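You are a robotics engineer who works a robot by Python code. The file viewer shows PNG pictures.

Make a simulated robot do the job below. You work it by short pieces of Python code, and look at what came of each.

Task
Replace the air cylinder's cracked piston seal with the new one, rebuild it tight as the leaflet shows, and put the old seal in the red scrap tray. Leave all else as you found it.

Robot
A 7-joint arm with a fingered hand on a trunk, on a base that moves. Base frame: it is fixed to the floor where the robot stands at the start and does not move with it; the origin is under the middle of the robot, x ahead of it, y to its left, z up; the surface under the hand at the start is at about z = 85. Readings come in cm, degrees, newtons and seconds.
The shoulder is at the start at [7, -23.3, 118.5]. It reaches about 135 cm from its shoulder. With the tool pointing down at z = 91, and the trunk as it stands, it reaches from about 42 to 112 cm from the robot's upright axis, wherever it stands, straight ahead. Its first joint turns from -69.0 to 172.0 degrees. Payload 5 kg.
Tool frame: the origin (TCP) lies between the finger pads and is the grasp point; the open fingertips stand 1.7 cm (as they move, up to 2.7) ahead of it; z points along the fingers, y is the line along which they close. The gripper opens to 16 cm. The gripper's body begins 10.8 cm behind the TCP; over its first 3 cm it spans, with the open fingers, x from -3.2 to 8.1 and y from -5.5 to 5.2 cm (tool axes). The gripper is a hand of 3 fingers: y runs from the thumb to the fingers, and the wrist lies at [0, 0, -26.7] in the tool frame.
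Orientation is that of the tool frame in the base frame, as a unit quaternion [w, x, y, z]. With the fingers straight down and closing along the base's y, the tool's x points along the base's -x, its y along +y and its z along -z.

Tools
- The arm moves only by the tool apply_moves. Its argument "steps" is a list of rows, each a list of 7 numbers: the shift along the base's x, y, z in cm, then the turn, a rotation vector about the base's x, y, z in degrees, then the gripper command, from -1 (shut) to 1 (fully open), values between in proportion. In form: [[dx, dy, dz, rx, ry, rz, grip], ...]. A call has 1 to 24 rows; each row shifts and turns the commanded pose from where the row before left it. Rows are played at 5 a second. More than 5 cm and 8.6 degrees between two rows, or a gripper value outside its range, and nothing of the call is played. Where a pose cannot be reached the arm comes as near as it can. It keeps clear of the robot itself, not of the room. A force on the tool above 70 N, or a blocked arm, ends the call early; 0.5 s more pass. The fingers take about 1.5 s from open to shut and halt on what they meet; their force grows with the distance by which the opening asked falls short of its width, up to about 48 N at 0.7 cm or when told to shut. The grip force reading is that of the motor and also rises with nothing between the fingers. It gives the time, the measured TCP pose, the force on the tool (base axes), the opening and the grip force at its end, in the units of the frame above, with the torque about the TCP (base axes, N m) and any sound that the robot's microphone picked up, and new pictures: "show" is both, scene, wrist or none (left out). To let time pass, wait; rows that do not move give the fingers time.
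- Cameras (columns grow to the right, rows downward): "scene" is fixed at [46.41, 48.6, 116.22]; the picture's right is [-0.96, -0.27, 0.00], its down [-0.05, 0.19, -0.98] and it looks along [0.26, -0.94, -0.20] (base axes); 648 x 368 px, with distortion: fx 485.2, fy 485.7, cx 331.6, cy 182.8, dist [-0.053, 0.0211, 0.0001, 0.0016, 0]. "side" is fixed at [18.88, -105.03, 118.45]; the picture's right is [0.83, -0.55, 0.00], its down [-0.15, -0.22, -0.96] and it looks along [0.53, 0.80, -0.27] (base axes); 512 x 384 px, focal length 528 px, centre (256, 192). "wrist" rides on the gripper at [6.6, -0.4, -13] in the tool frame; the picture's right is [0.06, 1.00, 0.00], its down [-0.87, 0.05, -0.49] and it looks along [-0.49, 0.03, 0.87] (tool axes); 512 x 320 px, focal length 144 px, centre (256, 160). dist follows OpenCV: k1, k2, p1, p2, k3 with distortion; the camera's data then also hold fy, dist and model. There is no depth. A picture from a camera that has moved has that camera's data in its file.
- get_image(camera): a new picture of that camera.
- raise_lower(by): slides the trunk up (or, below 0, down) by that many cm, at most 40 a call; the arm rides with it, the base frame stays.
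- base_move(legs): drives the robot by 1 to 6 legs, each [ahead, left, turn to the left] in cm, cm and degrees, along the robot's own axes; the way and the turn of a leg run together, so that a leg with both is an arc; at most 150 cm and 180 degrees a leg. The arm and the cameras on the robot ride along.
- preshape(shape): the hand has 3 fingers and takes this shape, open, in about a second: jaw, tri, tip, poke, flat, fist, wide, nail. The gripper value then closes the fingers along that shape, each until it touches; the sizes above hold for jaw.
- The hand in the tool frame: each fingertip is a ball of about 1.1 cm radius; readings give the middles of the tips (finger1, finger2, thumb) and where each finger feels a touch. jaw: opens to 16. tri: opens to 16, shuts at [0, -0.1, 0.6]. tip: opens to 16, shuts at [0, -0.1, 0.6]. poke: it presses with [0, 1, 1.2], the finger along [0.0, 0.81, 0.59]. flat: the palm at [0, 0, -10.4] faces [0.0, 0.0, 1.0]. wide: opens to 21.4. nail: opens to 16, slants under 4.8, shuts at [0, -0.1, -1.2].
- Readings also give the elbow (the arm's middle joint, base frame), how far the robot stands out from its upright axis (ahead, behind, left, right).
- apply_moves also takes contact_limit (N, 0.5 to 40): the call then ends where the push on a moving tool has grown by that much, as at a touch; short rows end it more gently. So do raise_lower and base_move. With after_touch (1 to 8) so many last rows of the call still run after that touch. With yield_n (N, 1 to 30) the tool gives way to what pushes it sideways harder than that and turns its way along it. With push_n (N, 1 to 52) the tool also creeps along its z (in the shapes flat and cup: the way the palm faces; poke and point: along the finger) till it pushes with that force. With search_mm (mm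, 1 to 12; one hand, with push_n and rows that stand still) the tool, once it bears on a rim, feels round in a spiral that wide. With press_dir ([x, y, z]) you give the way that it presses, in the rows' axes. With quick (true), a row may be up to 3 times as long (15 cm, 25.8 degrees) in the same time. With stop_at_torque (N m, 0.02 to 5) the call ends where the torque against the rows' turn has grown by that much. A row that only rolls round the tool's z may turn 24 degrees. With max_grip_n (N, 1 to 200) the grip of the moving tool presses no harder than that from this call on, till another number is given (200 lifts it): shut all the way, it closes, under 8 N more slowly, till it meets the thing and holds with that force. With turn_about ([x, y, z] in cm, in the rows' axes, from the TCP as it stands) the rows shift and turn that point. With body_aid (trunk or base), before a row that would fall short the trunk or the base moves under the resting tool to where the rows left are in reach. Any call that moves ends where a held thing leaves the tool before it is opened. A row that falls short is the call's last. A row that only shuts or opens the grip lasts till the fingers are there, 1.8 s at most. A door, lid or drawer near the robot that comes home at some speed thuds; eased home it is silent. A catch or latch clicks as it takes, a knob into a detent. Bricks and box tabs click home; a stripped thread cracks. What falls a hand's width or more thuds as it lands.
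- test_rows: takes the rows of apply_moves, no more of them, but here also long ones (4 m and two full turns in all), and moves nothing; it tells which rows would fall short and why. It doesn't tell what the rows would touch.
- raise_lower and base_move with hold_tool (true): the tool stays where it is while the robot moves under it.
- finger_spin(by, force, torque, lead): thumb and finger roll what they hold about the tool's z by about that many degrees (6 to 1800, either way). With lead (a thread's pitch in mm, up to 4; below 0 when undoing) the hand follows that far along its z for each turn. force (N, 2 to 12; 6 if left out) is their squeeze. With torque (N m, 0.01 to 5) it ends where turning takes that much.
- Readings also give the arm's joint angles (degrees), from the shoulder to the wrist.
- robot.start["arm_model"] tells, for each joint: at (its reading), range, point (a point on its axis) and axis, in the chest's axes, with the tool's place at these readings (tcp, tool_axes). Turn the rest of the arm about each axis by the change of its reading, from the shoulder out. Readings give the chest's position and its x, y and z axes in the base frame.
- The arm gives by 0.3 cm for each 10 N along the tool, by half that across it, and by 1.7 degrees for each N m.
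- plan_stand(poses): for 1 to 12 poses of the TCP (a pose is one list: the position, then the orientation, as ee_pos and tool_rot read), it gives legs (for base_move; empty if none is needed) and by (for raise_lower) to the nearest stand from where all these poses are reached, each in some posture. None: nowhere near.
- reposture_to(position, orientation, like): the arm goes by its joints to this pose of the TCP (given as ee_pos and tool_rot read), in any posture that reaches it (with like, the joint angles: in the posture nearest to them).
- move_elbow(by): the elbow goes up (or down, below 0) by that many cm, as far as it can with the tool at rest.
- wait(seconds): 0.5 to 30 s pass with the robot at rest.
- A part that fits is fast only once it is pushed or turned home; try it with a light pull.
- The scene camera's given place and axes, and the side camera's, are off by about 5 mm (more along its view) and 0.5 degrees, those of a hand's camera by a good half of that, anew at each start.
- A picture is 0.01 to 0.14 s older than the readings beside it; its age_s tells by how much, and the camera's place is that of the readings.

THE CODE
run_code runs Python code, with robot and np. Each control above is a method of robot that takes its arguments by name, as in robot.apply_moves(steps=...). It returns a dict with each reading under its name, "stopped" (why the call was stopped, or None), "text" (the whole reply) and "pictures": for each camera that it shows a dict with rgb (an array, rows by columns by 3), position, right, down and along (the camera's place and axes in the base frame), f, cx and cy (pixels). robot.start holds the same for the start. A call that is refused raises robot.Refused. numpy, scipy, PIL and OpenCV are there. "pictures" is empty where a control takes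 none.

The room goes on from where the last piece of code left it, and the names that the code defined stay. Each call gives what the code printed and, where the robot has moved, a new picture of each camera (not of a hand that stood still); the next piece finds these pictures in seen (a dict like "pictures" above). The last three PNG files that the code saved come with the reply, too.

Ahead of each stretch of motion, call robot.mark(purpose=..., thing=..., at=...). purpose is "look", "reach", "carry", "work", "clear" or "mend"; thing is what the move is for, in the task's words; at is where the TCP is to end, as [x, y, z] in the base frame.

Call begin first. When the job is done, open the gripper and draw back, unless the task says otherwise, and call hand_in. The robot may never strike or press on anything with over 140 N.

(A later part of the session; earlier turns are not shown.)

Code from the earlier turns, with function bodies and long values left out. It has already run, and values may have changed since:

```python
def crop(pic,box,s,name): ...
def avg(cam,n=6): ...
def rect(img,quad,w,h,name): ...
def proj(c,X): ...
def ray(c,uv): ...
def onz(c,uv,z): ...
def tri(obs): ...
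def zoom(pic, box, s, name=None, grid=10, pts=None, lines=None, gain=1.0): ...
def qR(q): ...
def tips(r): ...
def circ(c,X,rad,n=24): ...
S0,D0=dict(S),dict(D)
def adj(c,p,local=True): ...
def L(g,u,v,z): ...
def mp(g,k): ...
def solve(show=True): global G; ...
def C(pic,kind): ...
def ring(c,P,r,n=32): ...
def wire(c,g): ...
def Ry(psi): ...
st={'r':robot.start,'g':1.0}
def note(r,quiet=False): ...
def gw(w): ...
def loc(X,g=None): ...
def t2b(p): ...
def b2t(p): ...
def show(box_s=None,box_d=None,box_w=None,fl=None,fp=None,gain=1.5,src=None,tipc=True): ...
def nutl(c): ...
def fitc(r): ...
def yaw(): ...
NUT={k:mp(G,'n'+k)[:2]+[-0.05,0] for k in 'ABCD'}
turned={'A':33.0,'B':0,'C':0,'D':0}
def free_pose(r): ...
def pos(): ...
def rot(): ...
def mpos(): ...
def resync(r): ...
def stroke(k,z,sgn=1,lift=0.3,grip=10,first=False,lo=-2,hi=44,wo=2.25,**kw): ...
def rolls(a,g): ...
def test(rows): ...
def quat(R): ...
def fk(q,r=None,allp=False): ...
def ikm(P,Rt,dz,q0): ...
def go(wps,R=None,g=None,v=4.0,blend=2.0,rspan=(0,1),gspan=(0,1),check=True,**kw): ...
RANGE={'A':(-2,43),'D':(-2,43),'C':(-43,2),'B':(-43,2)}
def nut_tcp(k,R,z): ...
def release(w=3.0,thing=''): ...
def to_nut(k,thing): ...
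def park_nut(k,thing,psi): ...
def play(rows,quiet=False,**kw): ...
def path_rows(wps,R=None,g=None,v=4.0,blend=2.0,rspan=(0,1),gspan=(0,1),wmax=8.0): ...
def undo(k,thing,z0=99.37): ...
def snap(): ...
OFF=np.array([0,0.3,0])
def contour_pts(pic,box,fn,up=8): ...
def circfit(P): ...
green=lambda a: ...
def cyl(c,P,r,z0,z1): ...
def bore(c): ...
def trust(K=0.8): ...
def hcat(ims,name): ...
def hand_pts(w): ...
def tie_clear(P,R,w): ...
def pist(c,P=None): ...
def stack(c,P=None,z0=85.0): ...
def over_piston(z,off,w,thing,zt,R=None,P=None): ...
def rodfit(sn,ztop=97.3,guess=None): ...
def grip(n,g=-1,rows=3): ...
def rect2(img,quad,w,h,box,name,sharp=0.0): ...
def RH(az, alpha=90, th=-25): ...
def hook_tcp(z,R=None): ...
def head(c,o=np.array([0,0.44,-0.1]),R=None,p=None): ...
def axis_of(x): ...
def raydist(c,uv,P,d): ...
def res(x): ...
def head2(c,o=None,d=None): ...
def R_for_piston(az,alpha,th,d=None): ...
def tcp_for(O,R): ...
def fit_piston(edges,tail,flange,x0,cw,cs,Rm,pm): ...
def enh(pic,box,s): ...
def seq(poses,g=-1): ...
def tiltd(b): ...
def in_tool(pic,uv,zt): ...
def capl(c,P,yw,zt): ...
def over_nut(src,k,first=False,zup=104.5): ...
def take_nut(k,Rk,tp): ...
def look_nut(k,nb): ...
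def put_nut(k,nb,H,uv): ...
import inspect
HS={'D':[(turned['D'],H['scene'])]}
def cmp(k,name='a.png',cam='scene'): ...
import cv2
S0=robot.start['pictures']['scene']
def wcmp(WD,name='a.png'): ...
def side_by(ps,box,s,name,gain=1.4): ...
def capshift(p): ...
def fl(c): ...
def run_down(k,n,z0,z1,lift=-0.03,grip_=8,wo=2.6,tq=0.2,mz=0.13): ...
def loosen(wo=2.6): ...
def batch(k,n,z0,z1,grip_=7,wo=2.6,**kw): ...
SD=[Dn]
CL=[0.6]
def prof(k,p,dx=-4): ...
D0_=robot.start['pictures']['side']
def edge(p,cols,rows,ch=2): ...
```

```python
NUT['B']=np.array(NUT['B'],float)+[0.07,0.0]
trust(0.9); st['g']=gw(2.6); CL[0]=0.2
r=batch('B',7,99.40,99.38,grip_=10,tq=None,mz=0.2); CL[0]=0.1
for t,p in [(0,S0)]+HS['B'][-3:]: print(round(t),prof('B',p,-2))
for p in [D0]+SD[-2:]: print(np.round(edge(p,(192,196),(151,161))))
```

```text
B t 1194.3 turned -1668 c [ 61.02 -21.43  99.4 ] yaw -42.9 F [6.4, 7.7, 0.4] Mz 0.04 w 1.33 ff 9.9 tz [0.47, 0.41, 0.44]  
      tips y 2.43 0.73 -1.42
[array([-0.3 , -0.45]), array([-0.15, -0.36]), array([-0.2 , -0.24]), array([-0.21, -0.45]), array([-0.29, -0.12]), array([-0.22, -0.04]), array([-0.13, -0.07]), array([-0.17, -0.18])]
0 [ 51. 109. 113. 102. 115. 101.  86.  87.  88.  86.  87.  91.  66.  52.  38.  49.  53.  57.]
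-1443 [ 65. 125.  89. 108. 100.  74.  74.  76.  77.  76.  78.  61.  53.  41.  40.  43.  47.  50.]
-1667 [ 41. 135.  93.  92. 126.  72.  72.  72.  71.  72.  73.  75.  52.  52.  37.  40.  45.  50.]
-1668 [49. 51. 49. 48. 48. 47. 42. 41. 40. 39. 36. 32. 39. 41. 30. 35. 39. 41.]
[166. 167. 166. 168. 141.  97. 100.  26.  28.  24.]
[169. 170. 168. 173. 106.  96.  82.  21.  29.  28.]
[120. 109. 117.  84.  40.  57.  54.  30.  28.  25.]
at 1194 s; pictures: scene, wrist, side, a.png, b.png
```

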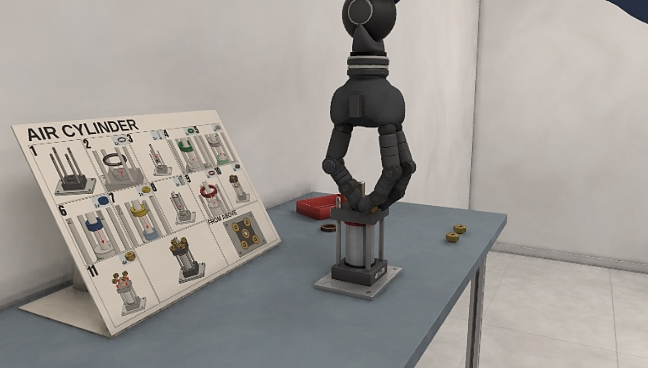

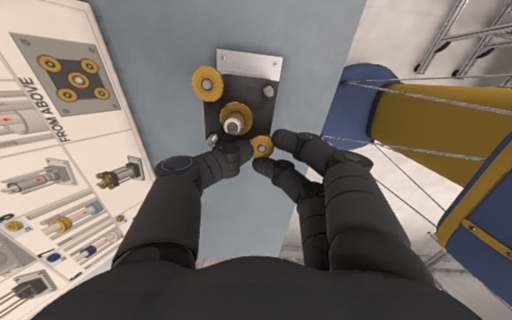

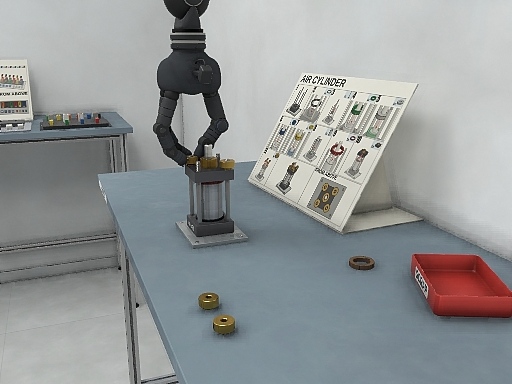

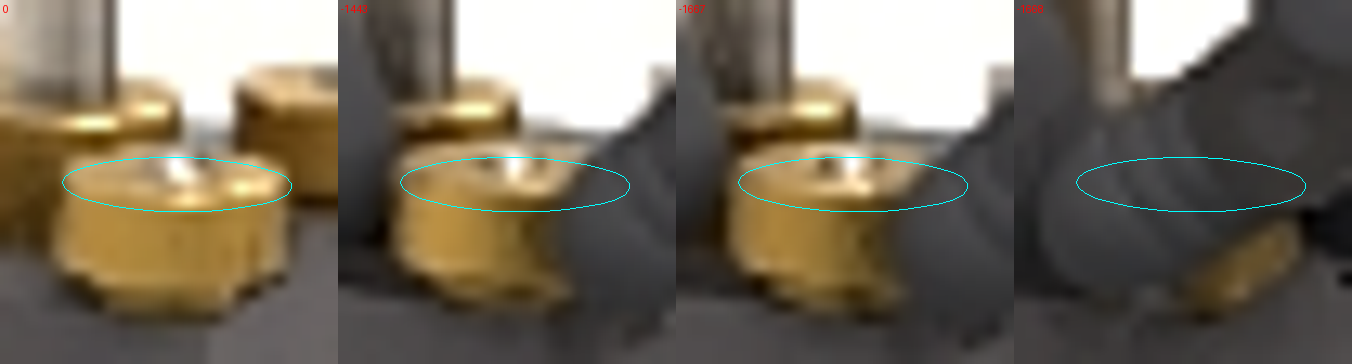

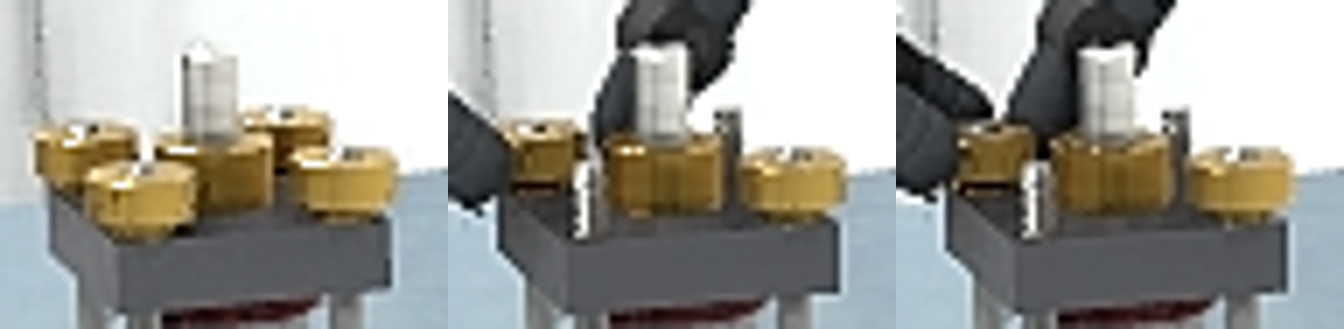

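```python
r=loosen()
def nut_uv(w,guess=(259,151)):
    a=cv2.resize(np.clip(w['rgb'][130:175,238:283],0,255).astype(np.float32),None,fx=6,fy=6,interpolation=cv2.INTER_CUBIC)
    m=((a[...,0]-a[...,2]>45)|(a[...,0]>200))&(a[...,0]>120)
    m=cv2.morphologyEx(m.astype(np.uint8),cv2.MORPH_OPEN,np.ones((9,9),np.uint8))
    n,lab,stt,cen=cv2.connectedComponentsWithStats(m)
    i=1+np.argmin([np.hypot(*(cen[j]-135))+(1e3 if stt[j,4]<5000 else 0) for j in range(1,n)])
    cs,_=cv2.findContours((lab==i).astype(np.uint8),cv2.RETR_EXTERNAL,cv2.CHAIN_APPROX_NONE)
    (x,y),(d1,d2),an=cv2.fitEllipse(cv2.convexHull(max(cs,key=len)))
    return np.array([(x+.5)/6-.5+238,(y+.5)/6-.5+130]),(d1/6,d2/6)
Wn=avg('wrist',4); uv,dd=nut_uv(Wn); print(uv,dd,in_tool(Wn,uv,mpos()[2]-98.95), 'pose',mpos(),pos(),t2b(OFF),r['force'])
zoom(Wn,(216,105,300,185),11,'c.png',pts=[uv],gain=1.3)
```

```text
[262.92 147.37] (23.599197387695312, 25.60565185546875) [0.44 0.73 0.41] pose [ 61.64 -21.32  99.38] [ 61.43 -21.44  99.4 ] [ 61.13 -21.38  99.39] [-2.8, -3.6, 1.9]
at 1198 s; pictures: scene, wrist, side, c.png
```

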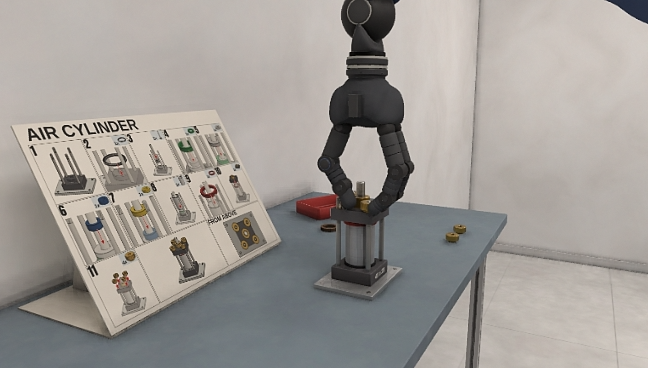

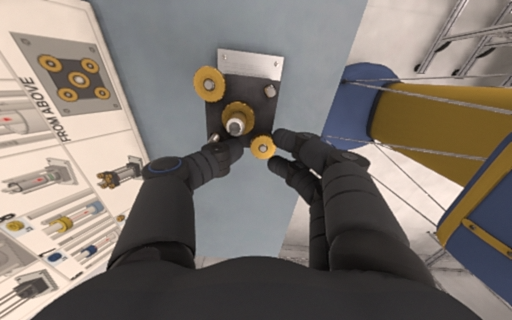

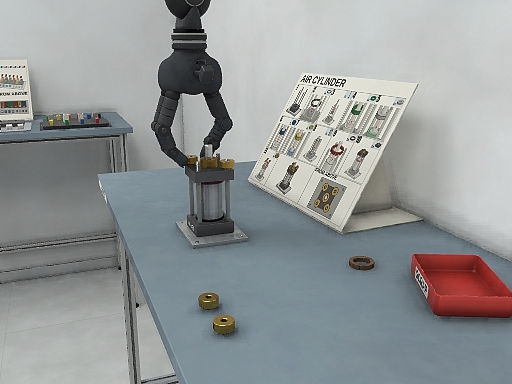

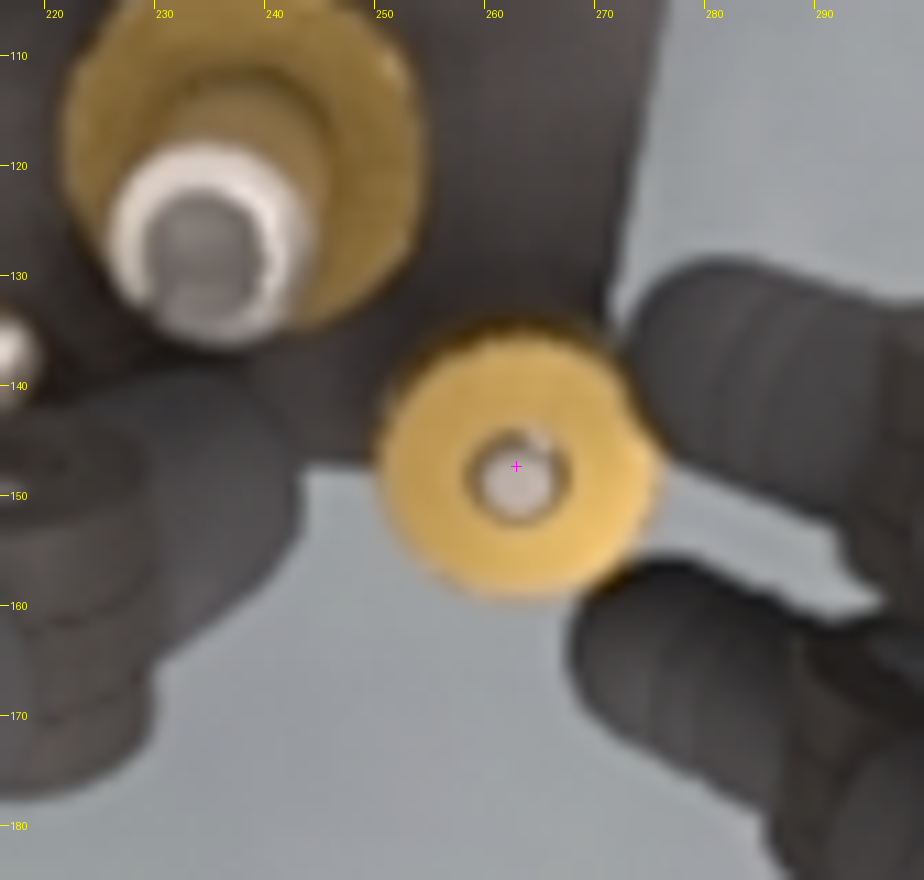

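```python
NUT['B']=np.array([60.83,-21.55])
resync(st['r']); print(t2b(OFF))
src=inspect.getsource(run_down).replace("f=r['fingertips']; print","trust(0.4); f=r['fingertips']; print")
exec(src)
# recentre first, with the start of the return turn
c=t2b(OFF); d=np.r_[NUT['B']-c[:2],0.0]
r=play([list(d)+[0,0,0,gw(2.6)]],quiet=True); print(t2b(OFF),r['ee_pos'],r['force'])
r=batch('B',6,99.40,99.38,grip_=9,tq=None,mz=0.2)
for t,p in [(0,S0)]+HS['B'][-3:]: print(round(t),prof('B',p,-2))
for p in [D0]+SD[-3:]: print(np.round(edge(p,(192,196),(151,161))))
Wn=avg('wrist',4); uv,dd=nut_uv(Wn); print(uv,dd,in_tool(Wn,uv,mpos()[2]-98.95))
```

```text
[ 61.34 -21.29  99.38]
[ 60.64 -21.59  99.37] [60.8, -21.64, 99.36] [1.3, 2.6, 0.6]
B t 1202.0 turned -1713 c [ 60.68 -21.63  99.37] yaw -43.1 F [2.4, 3.0, -0.2] Mz 0.04 w 1.05 ff 9.1 tz [0.48, 0.58, 0.49]  
      tips y 1.09 1.08 -2.02
B t 1206.5 turned -1758 c [ 60.66 -21.51  99.4 ] yaw -43.0 F [3.1, 0.3, -0.1] Mz 0.03 w 1.42 ff 7.4 tz [0.6, 0.49, 0.42]  
      tips y 1.51 1.11 -2.02
B t 1210.6 turned -1803 c [ 60.78 -21.58  99.35] yaw -43.0 F [-0.2, 0.2, 1.1] Mz 0.04 w 1.38 ff 8.1 tz [0.57, 0.59, 0.37]  
      tips y 1.44 1.28 -2.17
B t 1215.0 turned -1848 c [ 60.74 -21.55  99.42] yaw -43.1 F [5.0, 2.8, 0.3] Mz 0.04 w 1.38 ff 9.3 tz [0.55, 0.65, 0.51]  
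      tips y 1.54 1.39 -1.92
B t 1219.6 turned -1893 c [ 60.86 -21.6   99.35] yaw -43.0 F [1.9, 0.4, -0.8] Mz 0.03 w 1.11 ff 6.9 tz [0.5, 0.54, 0.45]  
      tips y 1.33 1.37 -1.61
B t 1223.5 turned -1938 c [ 60.79 -21.49  99.4 ] yaw -43.0 F [3.1, -1.4, 0.6] Mz -0.02 w 0.85 ff 8.9 tz [0.59, 0.69, 0.54]  
      tips y 1.35 0.89 -1.69
[array([-0.3 , -0.45]), array([-0.15, -0.36]), array([-0.2 , -0.24]), array([-0.21, -0.45]), array([-0.29, -0.12]), array([-0.22, -0.04]), array([-0.13, -0.07]), array([-0.17, -0.18]), array([-0.04, -0.07])]
0 [ 51. 109. 113. 102. 115. 101.  86.  87.  88.  86.  87.  91.  66.  52.  38.  49.  53.  57.]
-1667 [ 41. 135.  93.  92. 126.  72.  72.  72.  71.  72.  73.  75.  52.  52.  37.  40.  45.  50.]
-1668 [49. 51. 49. 48. 48. 47. 42. 41. 40. 39. 36. 32. 39. 41. 30. 35. 39. 41.]
-1938 [52. 53. 53. 52. 51. 51. 50. 46. 43. 40. 38. 36. 35. 52. 37. 42. 39. 46.]
[166. 167. 166. 168. 141.  97. 100.  26.  28.  24.]
[169. 170. 168. 173. 106.  96.  82.  21.  29.  28.]
[120. 109. 117.  84.  40.  57.  54.  30.  28.  25.]
[165. 140. 138. 121.  90.  57.  95.  20.  12.  13.]
[257.05 149.06] (21.695884704589844, 22.321365356445312) [0.1  0.09 0.5 ]
at 1224 s; pictures: scene, wrist, side, a.png, b.png
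```

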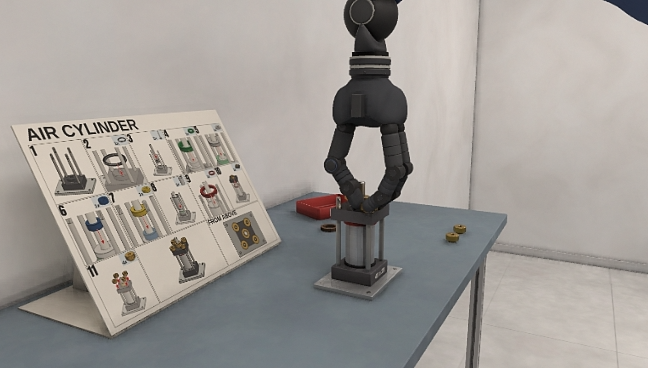

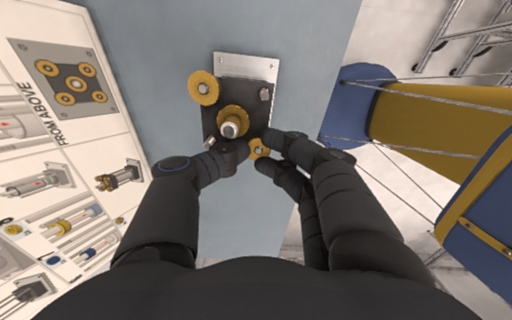

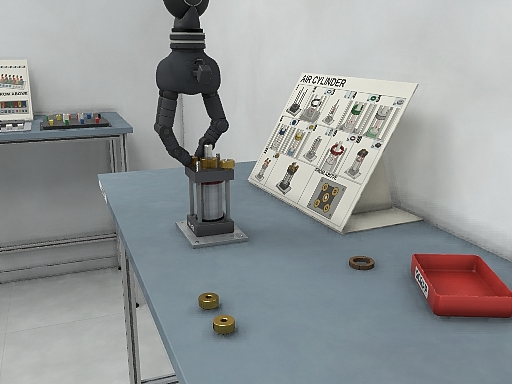

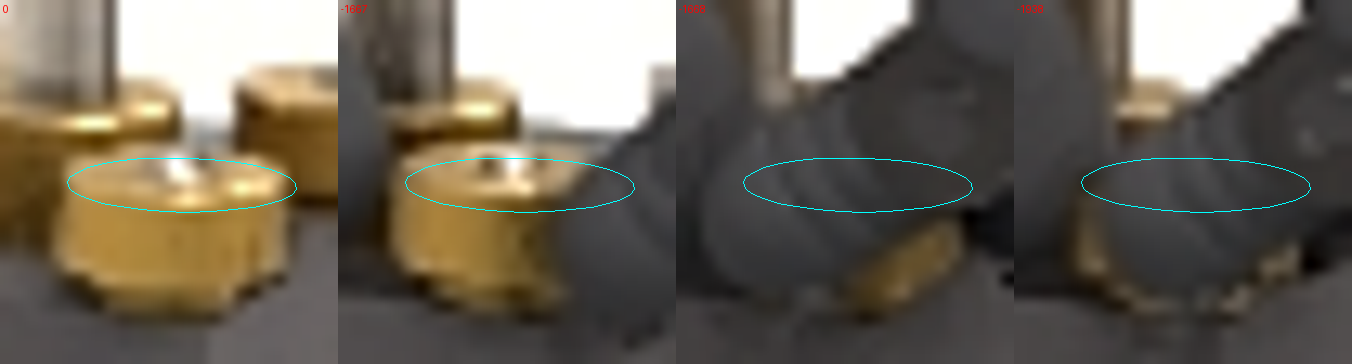

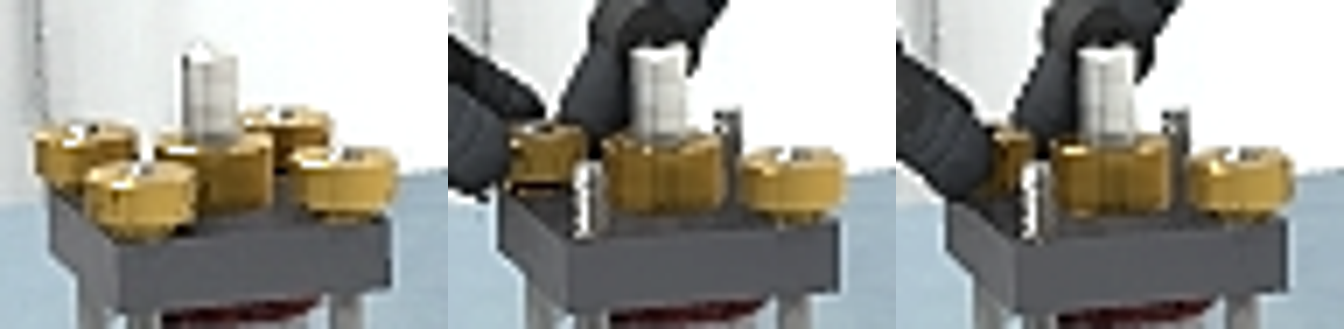

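```python
r=loosen()
HS['B'][-1]=(turned['B'],avg('scene',8)); SD[-1]=avg('side',8)
for t,p in [(0,S0),HS['B'][-4],HS['B'][-3],HS['B'][-1]]: print(round(t),prof('B',p,-2))
for p in [D0,SD[-3],SD[-1]]: print(np.round(edge(p,(192,196),(151,161))))
side_by([D0_,SD[-3],SD[-1]],(180,148,204,172),18,'a.png',1.2)
side_by([S0,HS['B'][-3][1],HS['B'][-1][1]],(357,194,381,218),18,'b.png',1.4)
Wn=avg('wrist',4); uv,dd=nut_uv(Wn); print(uv,dd,in_tool(Wn,uv,mpos()[2]-98.95))
zoom(Wn,(216,105,300,185),11,'c.png',pts=[uv],gain=1.3)
```

```text
0 [ 51. 109. 113. 102. 115. 101.  86.  87.  88.  86.  87.  91.  66.  52.  38.  49.  53.  57.]
-1443 [ 65. 125.  89. 108. 100.  74.  74.  76.  77.  76.  78.  61.  53.  41.  40.  43.  47.  50.]
-1667 [ 41. 135.  93.  92. 126.  72.  72.  72.  71.  72.  73.  75.  52.  52.  37.  40.  45.  50.]
-1938 [ 39. 108.  91.  93. 109.  80.  72.  71.  70.  71.  73.  75.  56.  52.  36.  40.  45.  50.]
[166. 167. 166. 168. 141.  97. 100.  26.  28.  24.]
[169. 170. 168. 173. 106.  96.  82.  21.  29.  28.]
[169. 169. 168. 172. 137.  84.  89.  29.  24.  25.]
[257.75 149.8 ] (23.0589599609375, 25.30401102701823) [0.08 0.18 0.38]
at 1227 s; pictures: scene, wrist, side, a.png, b.png, c.png
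```

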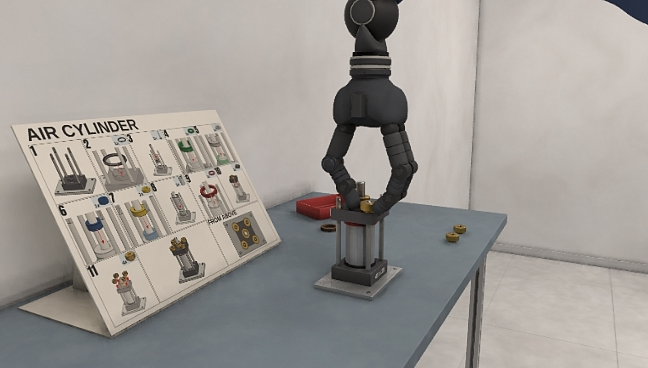

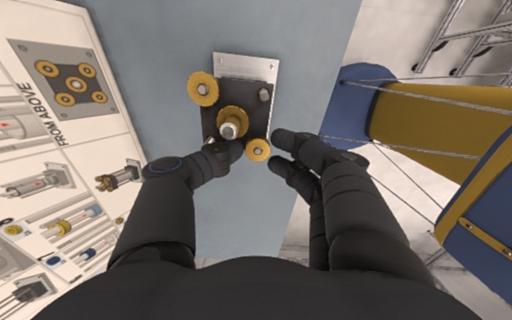

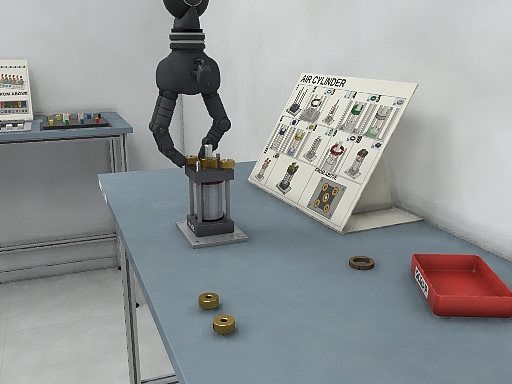

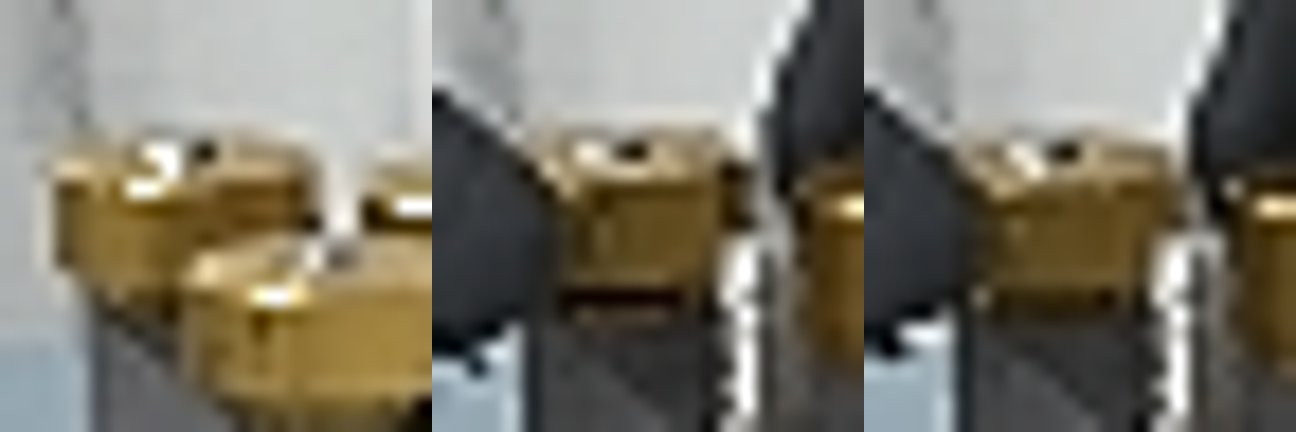

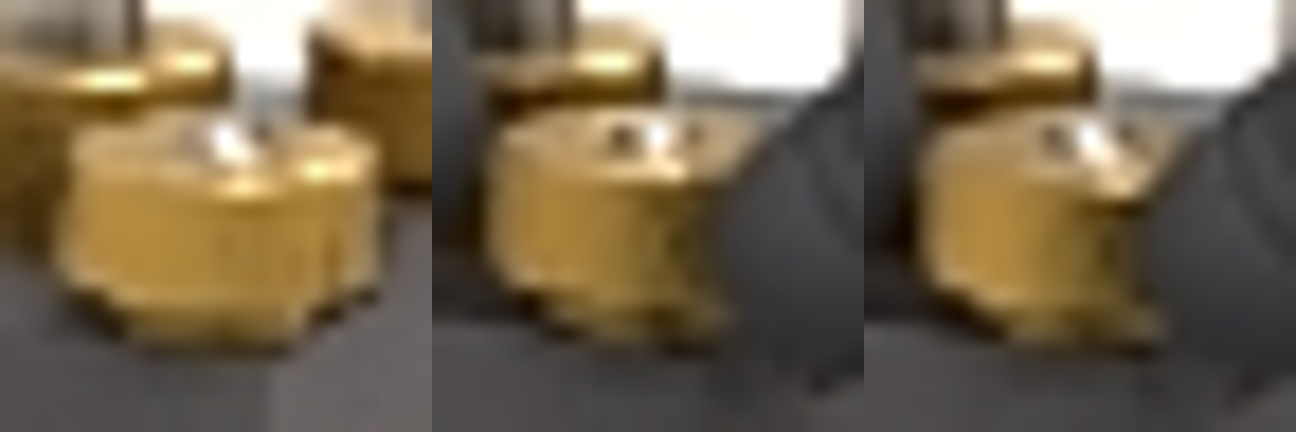

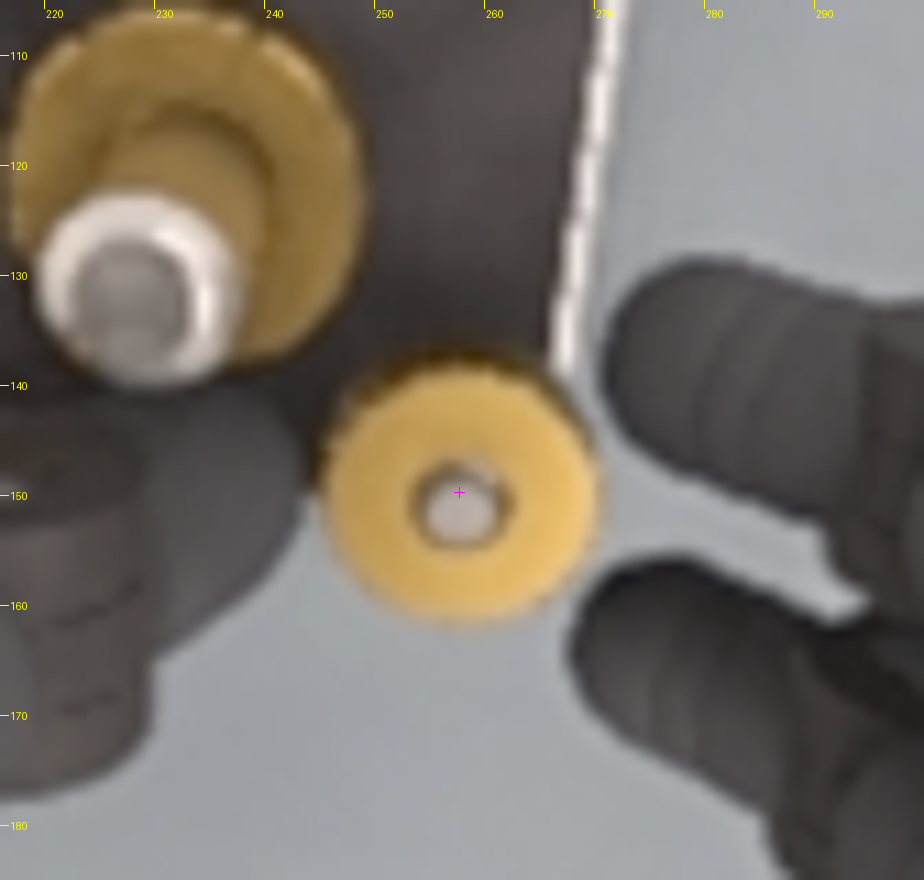

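```python
NUT['B']=np.array([60.89,-21.55]); RANGE['B']=(-41,3)
r=batch('B',5,99.39,99.38,grip_=10,tq=None,mz=0.11)
if st['g']<-0.9 and min(r['fingertips'][0][1],r['fingertips'][1][1])>0.5:
    r=loosen(); HS['B'][-1]=(turned['B'],avg('scene',8)); SD[-1]=avg('side',8)
for t,p in [(0,S0)]+HS['B'][-2:]: print(round(t),prof('B',p,-2))
for p in [D0]+SD[-2:]: print(np.round(edge(p,(192,196),(151,161))))
side_by([D0_]+SD[-2:],(180,148,204,172),18,'a.png',1.2)
side_by([S0,HS['B'][-2][1],HS['B'][-1][1]],(357,194,381,218),18,'b.png',1.4)
Wn=avg('wrist',4); uv,dd=nut_uv(Wn); print(uv,dd,in_tool(Wn,uv,mpos()[2]-98.95))
```

```text
B t 1230.3 turned -1982 c [ 60.91 -21.56  99.3 ] yaw -41.0 F [4.4, -1.6, 8.9] Mz 0.3 w 0.9 ff 7.2 tz []  
      tips y 1.53 1.2 -1.56
[array([-0.3 , -0.45]), array([-0.15, -0.36]), array([-0.2 , -0.24]), array([-0.21, -0.45]), array([-0.29, -0.12]), array([-0.22, -0.04]), array([-0.13, -0.07]), array([-0.17, -0.18]), array([-0.09,  0.01]), array([-0.17, -0.22])]
0 [ 51. 109. 113. 102. 115. 101.  86.  87.  88.  86.  87.  91.  66.  52.  38.  49.  53.  57.]
-1938 [ 39. 108.  91.  93. 109.  80.  72.  71.  70.  71.  73.  75.  56.  52.  36.  40.  45.  50.]
-1982 [ 42. 110.  93.  97. 113.  78.  65.  70.  72.  72.  71.  73.  55.  51.  34.  40.  45.  50.]
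[166. 167. 166. 168. 141.  97. 100.  26.  28.  24.]
[169. 169. 168. 172. 137.  84.  89.  29.  24.  25.]
[170. 169. 169. 172. 128.  92.  96.  19.  26.  26.]
[259.3  150.12] (23.282427469889324, 25.53924051920573) [0.04 0.39 0.45]
at 1233 s; pictures: scene, wrist, side, a.png, b.png
```

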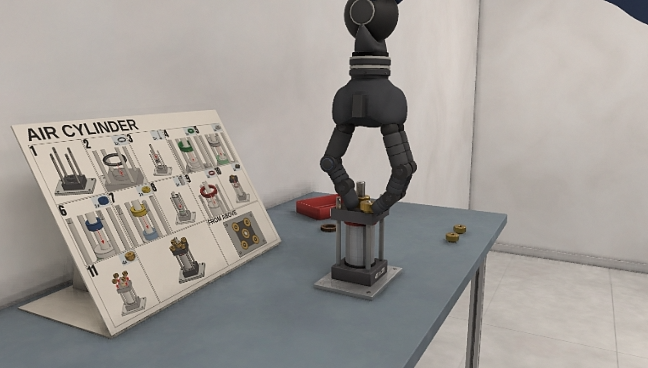

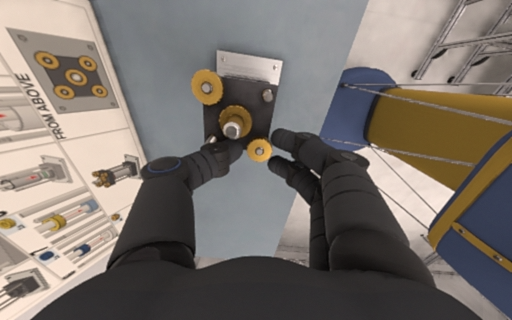

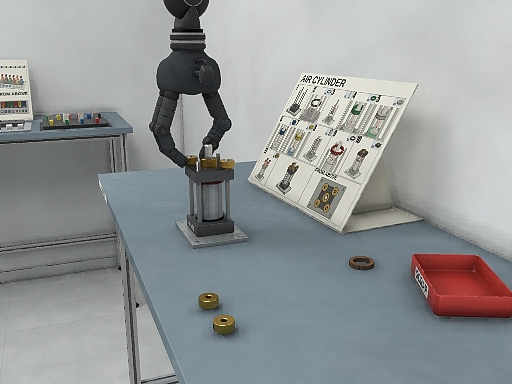

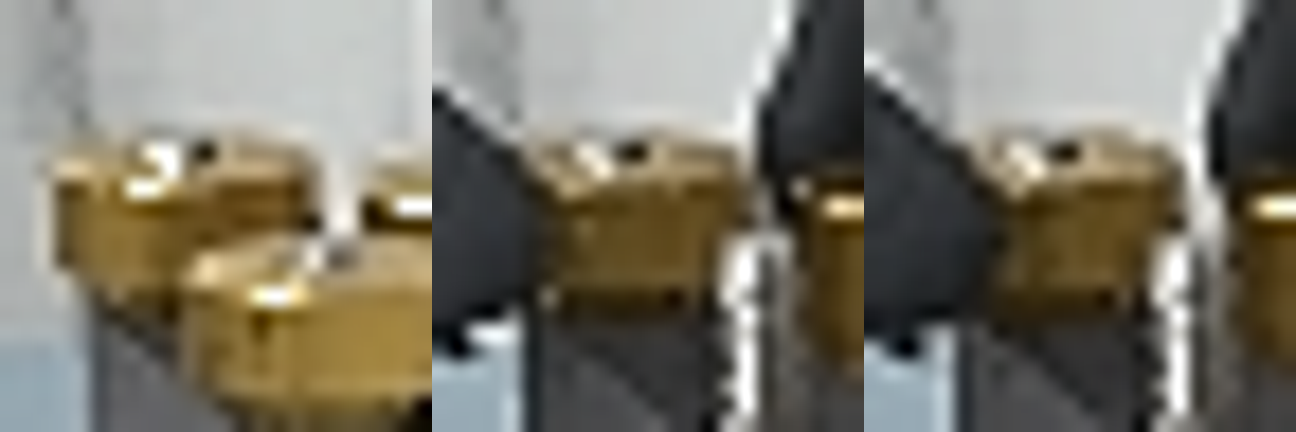

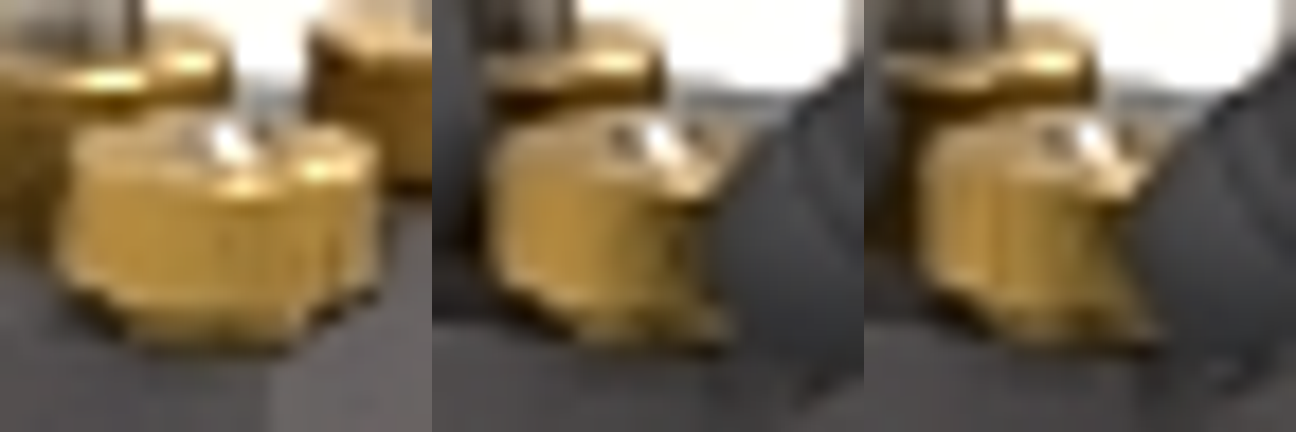

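```python
def run_down(k,n,z0,z1,lift=-0.03,grip_=8,wo=2.6,tq=None,mz=0.13):
    lo,hi=RANGE[k]; hi_n=0
    for i in range(n):
        r=stroke(k,z0+(z1-z0)*i/max(1,n-1),sgn=-1,lift=lift,grip=grip_,lo=lo,hi=hi,wo=wo)
        ok=bool(r.get('touch')); f=r['fingertips']; print('      tips y',f[0][1],f[1][1],f[2][1])
        if ok: trust(0.3)
        if 'heard' in r['text']: print([l for l in r['text'].split('\n') if 'heard' in l]); break
        hi_n=hi_n+1 if (ok and r['torque'][2]>mz) else 0
        if r['stopped'] or hi_n>=2 or min(f[0][1],f[1][1])<0.6 or (ok and np.linalg.norm(r['force'])>11): break
    return r
def batch(k,n,z0,z1,grip_=7,wo=2.6,**kw):
    r=run_down(k,n,z0,z1,lift=-0.015,grip_=grip_,wo=wo,**kw)
    f=r['fingertips']
    if min(f[0][1],f[1][1])>0.5 and not r['stopped']: r=loosen(wo)
    HS[k].append((turned[k],avg('scene',8))); SD.append(avg('side',8))
    us=proj(C(S0,'s'),np.r_[NUT[k],98.3])[0].round().astype(int); ud=proj(C(D0_,'d'),np.r_[NUT[k],98.3])[0].round().astype(int)
    side_by([D0]+SD[-2:],(ud[0]-12,ud[1]-12,ud[0]+12,ud[1]+12),18,'a.png',1.2)
    side_by([S0]+[p for t,p in HS[k][-2:]],(us[0]-12,us[1]-12,us[0]+12,us[1]+12),18,'b.png',1.4)
    try:
        Wn=avg('wrist',3); uv,dd=nut_uv(Wn); print('nut in tool',uv,np.round(dd,1),in_tool(Wn,uv,mpos()[2]-98.95))
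    except Exception as e: print(e)
    return r
r=batch('B',5,99.39,99.38,grip_=10,mz=0.085)
for t,p in [(0,S0)]+HS['B'][-2:]: print(round(t),prof('B',p,-2))
for p in [D0]+SD[-2:]: print(np.round(edge(p,(192,196),(151,161))))
```

```text
B t 1235.9 turned -2026 c [ 60.9  -21.52  99.41] yaw -41.0 F [0.0, -5.4, -0.3] Mz 0.07 w 1.41 ff 9.9 tz [0.6, 0.56, 0.46]  
      tips y 1.61 1.81 -2.02
B t 1240.7 turned -2070 c [ 60.9  -21.61  99.43] yaw -41.0 F [3.2, 2.2, 0.6] Mz 0.07 w 1.25 ff 10.2 tz [0.48, 0.55, 0.43]  
      tips y 1.58 1.36 -1.72
B t 1245.1 turned -2114 c [ 60.98 -21.45  99.36] yaw -40.9 F [11.5, 8.8, 1.2] Mz 0.02 w 1.11 ff 10.6 tz [None, 0.41, 0.48]  
      tips y 2.48 0.65 -1.39
nut in tool [263.64 148.04] [23.8 25.8] [0.26 0.75 0.45]
0 [ 51. 109. 113. 102. 115. 101.  86.  87.  88.  86.  87.  91.  66.  52.  38.  49.  53.  57.]
-1982 [ 42. 110.  93.  97. 113.  78.  65.  70.  72.  72.  71.  73.  55.  51.  34.  40.  45.  50.]
-2114 [ 43. 121. 110. 109. 121.  69.  61.  56.  53.  55.  63.  69.  52.  44.  33.  39.  44.  49.]
[166. 167. 166. 168. 141.  97. 100.  26.  28.  24.]
[170. 169. 169. 172. 128.  92.  96.  19.  26.  26.]
[170. 169. 169. 172. 130.  94. 100.  19.  28.  28.]
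at 1248 s; pictures: scene, wrist, side, a.png, b.png
```

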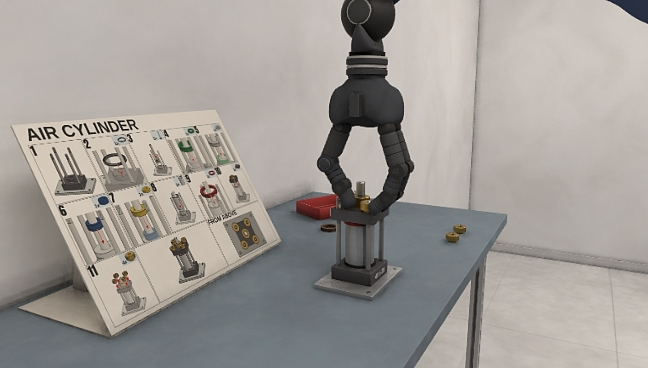

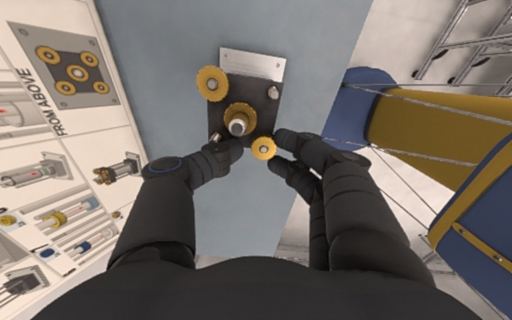

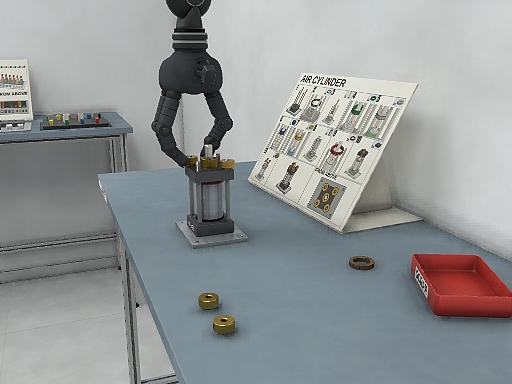

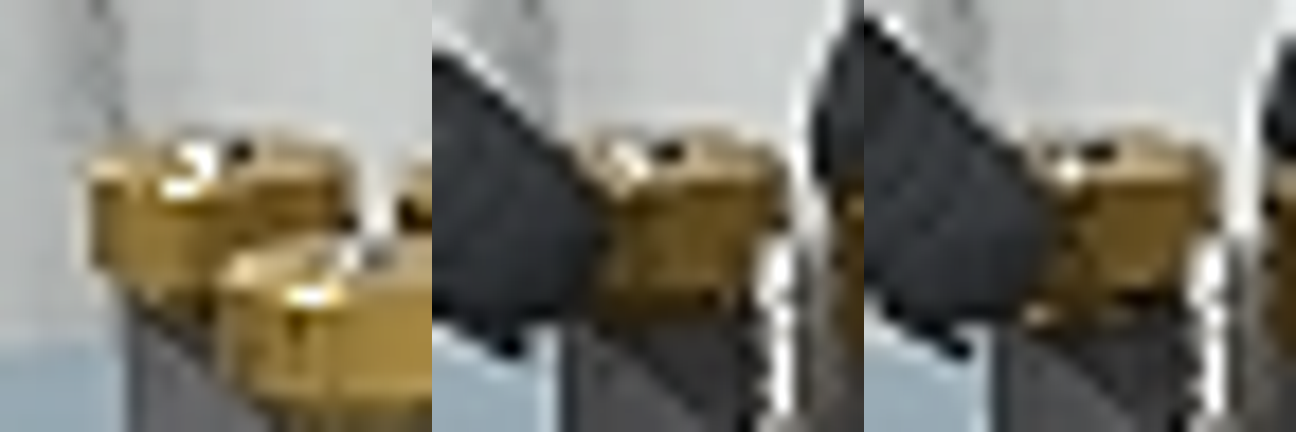

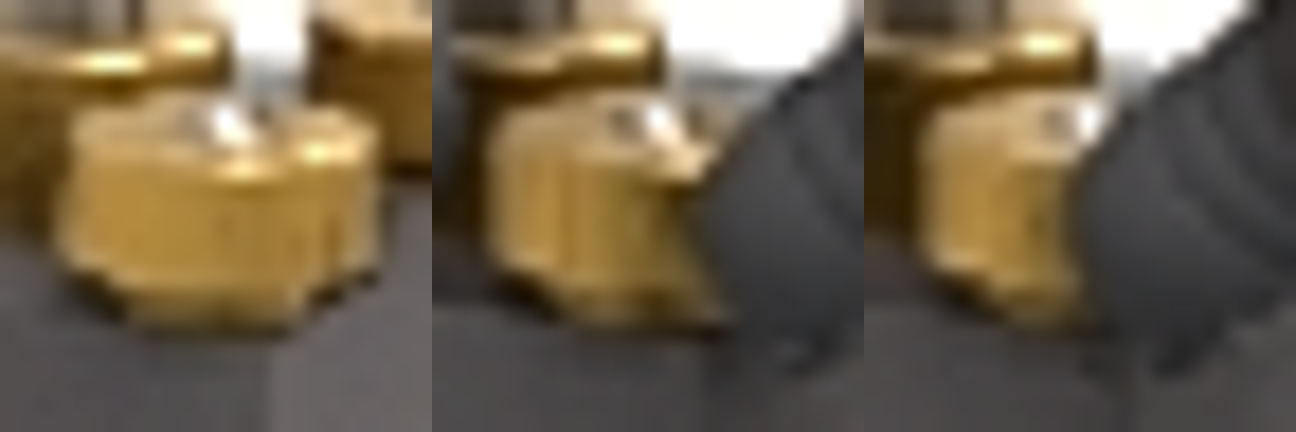

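```python
def recentre(k,wo=2.6,want=(0.0,0.32)):
    Wn=avg('wrist',3); uv,dd=nut_uv(Wn); q=in_tool(Wn,uv,mpos()[2]-98.95)
    resync(st['r']); d=rot()@np.array([q[0]-want[0],q[1]-want[1],0]); d[2]=0
    print('recentre',q,d,'by pose',NUT[k]-t2b(OFF)[:2])
    d[:2]=0.5*(d[:2]+NUT[k]-t2b(OFF)[:2])
    r=play([list(d)+[0,0,0,gw(wo)]],quiet=True); return r
NUT['B']=np.array([60.86,-21.55]); RANGE['B']=(-41,-2)
r=recentre('B'); print(t2b(OFF),r['ee_pos'],r['force'])
r=batch('B',4,99.39,99.38,grip_=12,mz=0.085)
for t,p in [(0,S0)]+HS['B'][-2:]: print(round(t),prof('B',p,-2))
for p in [D0]+SD[-2:]: print(np.round(edge(p,(192,196),(151,161))))
```

```text
recentre [0.25 0.75 0.45] [-0.46 -0.19  0.  ] by pose [-0.58 -0.14]
[ 60.6  -21.65  99.36] [60.64, -21.75, 99.32] [-1.2, 0.1, 0.2]
B t 1252.2 turned -2153 c [ 60.64 -21.56  99.41] yaw -40.9 F [6.5, 9.6, -0.6] Mz 0.05 w 1.32 ff 12.2 tz [0.49, 0.97, 0.44]  
      tips y 1.69 0.53 -1.98
nut in tool [256.93 148.92] [23.4 25.7] [0.14 0.09 0.36]
0 [ 51. 109. 113. 102. 115. 101.  86.  87.  88.  86.  87.  91.  66.  52.  38.  49.  53.  57.]
-2114 [ 43. 121. 110. 109. 121.  69.  61.  56.  53.  55.  63.  69.  52.  44.  33.  39.  44.  49.]
-2153 [ 39. 119.  95.  98. 114.  87.  75.  75.  76.  77.  77.  81.  56.  52.  34.  40.  44.  51.]
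[166. 167. 166. 168. 141.  97. 100.  26.  28.  24.]
[170. 169. 169. 172. 130.  94. 100.  19.  28.  28.]
[169. 169. 168. 174. 120.  86.  87.  32.  26.  25.]
at 1255 s; pictures: scene, wrist, side, a.png, b.png
```

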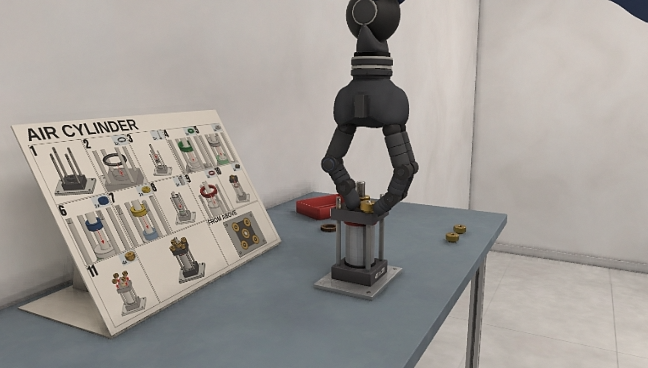

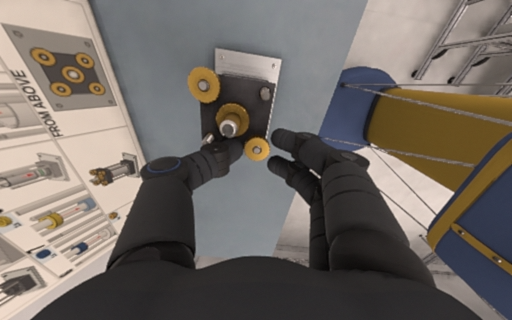

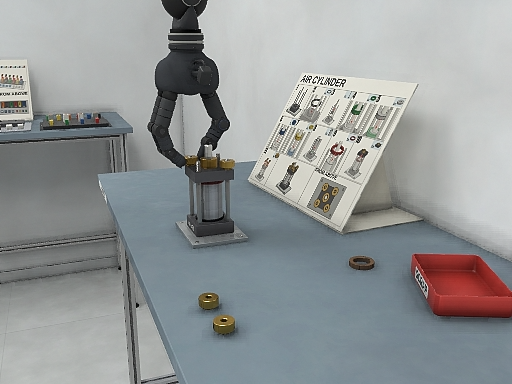

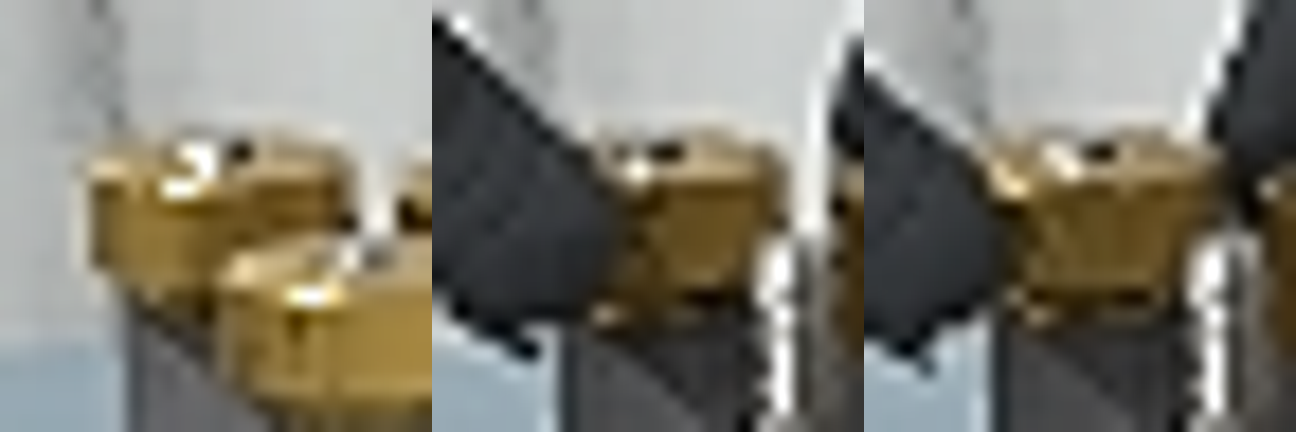

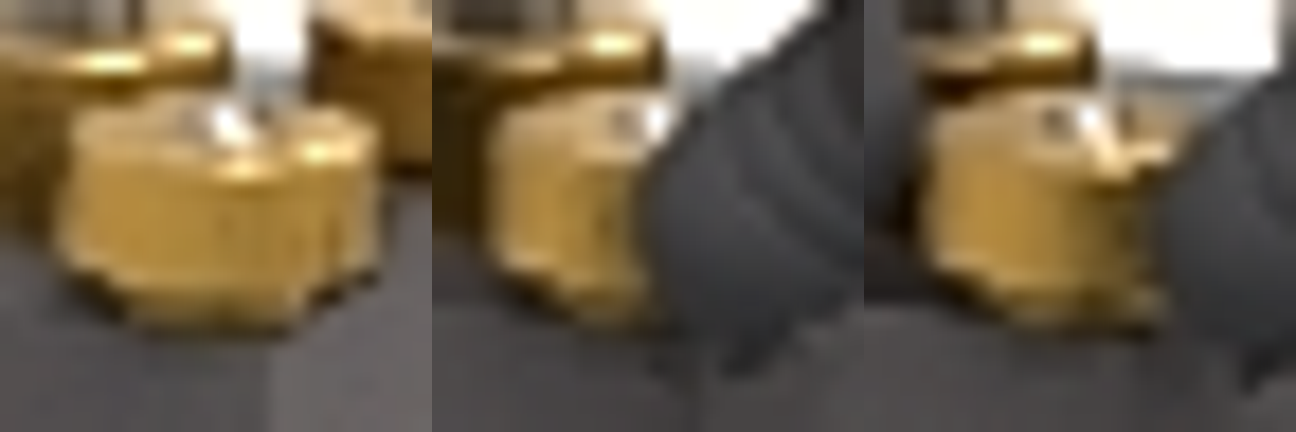

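```python
Wn=avg('wrist',3); uv,dd=nut_uv(Wn); q=in_tool(Wn,uv,mpos()[2]-98.95); print(q,mpos(),pos(),t2b(OFF))
# set the pose estimate from the picture; the stroke's first row then corrects it
NUT['B']=np.array([60.83,-21.55])
p=np.r_[NUT['B'],0]-rot()@np.array([q[0]+0.02,q[1]-0.03,0]); st['p'][:2]=p[:2]; print(t2b(OFF))
CL[0]=0.25
r=run_down('B',1,99.39,99.39,grip_=10,mz=0.085); CL[0]=0.06
if min(r['fingertips'][0][1],r['fingertips'][1][1])>0.6:
    r=batch('B',3,99.39,99.38,grip_=11,mz=0.085)
for t,p in [(0,S0)]+HS['B'][-2:]: print(round(t),prof('B',p,-2))
for p in [D0]+SD[-2:]: print(np.round(edge(p,(192,196),(151,161))))
```

```text
[0.14 0.09 0.36] [ 61.04 -21.41  99.31] [ 60.97 -21.53  99.36] [ 60.67 -21.49  99.36]
[ 60.61 -21.36  99.36]
B t 1257.8 turned -2192 c [ 60.71 -21.65  99.38] yaw -41.1 F [-1.7, 2.7, 0.0] Mz 0.02 w 0.96 ff 9.7 tz [0.81, 0.56, 0.38]  
      tips y 0.44 1.01 -2.02
0 [ 51. 109. 113. 102. 115. 101.  86.  87.  88.  86.  87.  91.  66.  52.  38.  49.  53.  57.]
-2114 [ 43. 121. 110. 109. 121.  69.  61.  56.  53.  55.  63.  69.  52.  44.  33.  39.  44.  49.]
-2153 [ 39. 119.  95.  98. 114.  87.  75.  75.  76.  77.  77.  81.  56.  52.  34.  40.  44.  51.]
[166. 167. 166. 168. 141.  97. 100.  26.  28.  24.]
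[170. 169. 169. 172. 130.  94. 100.  19.  28.  28.]
[169. 169. 168. 174. 120.  86.  87.  32.  26.  25.]
at 1258 s; pictures: scene, wrist, side
```

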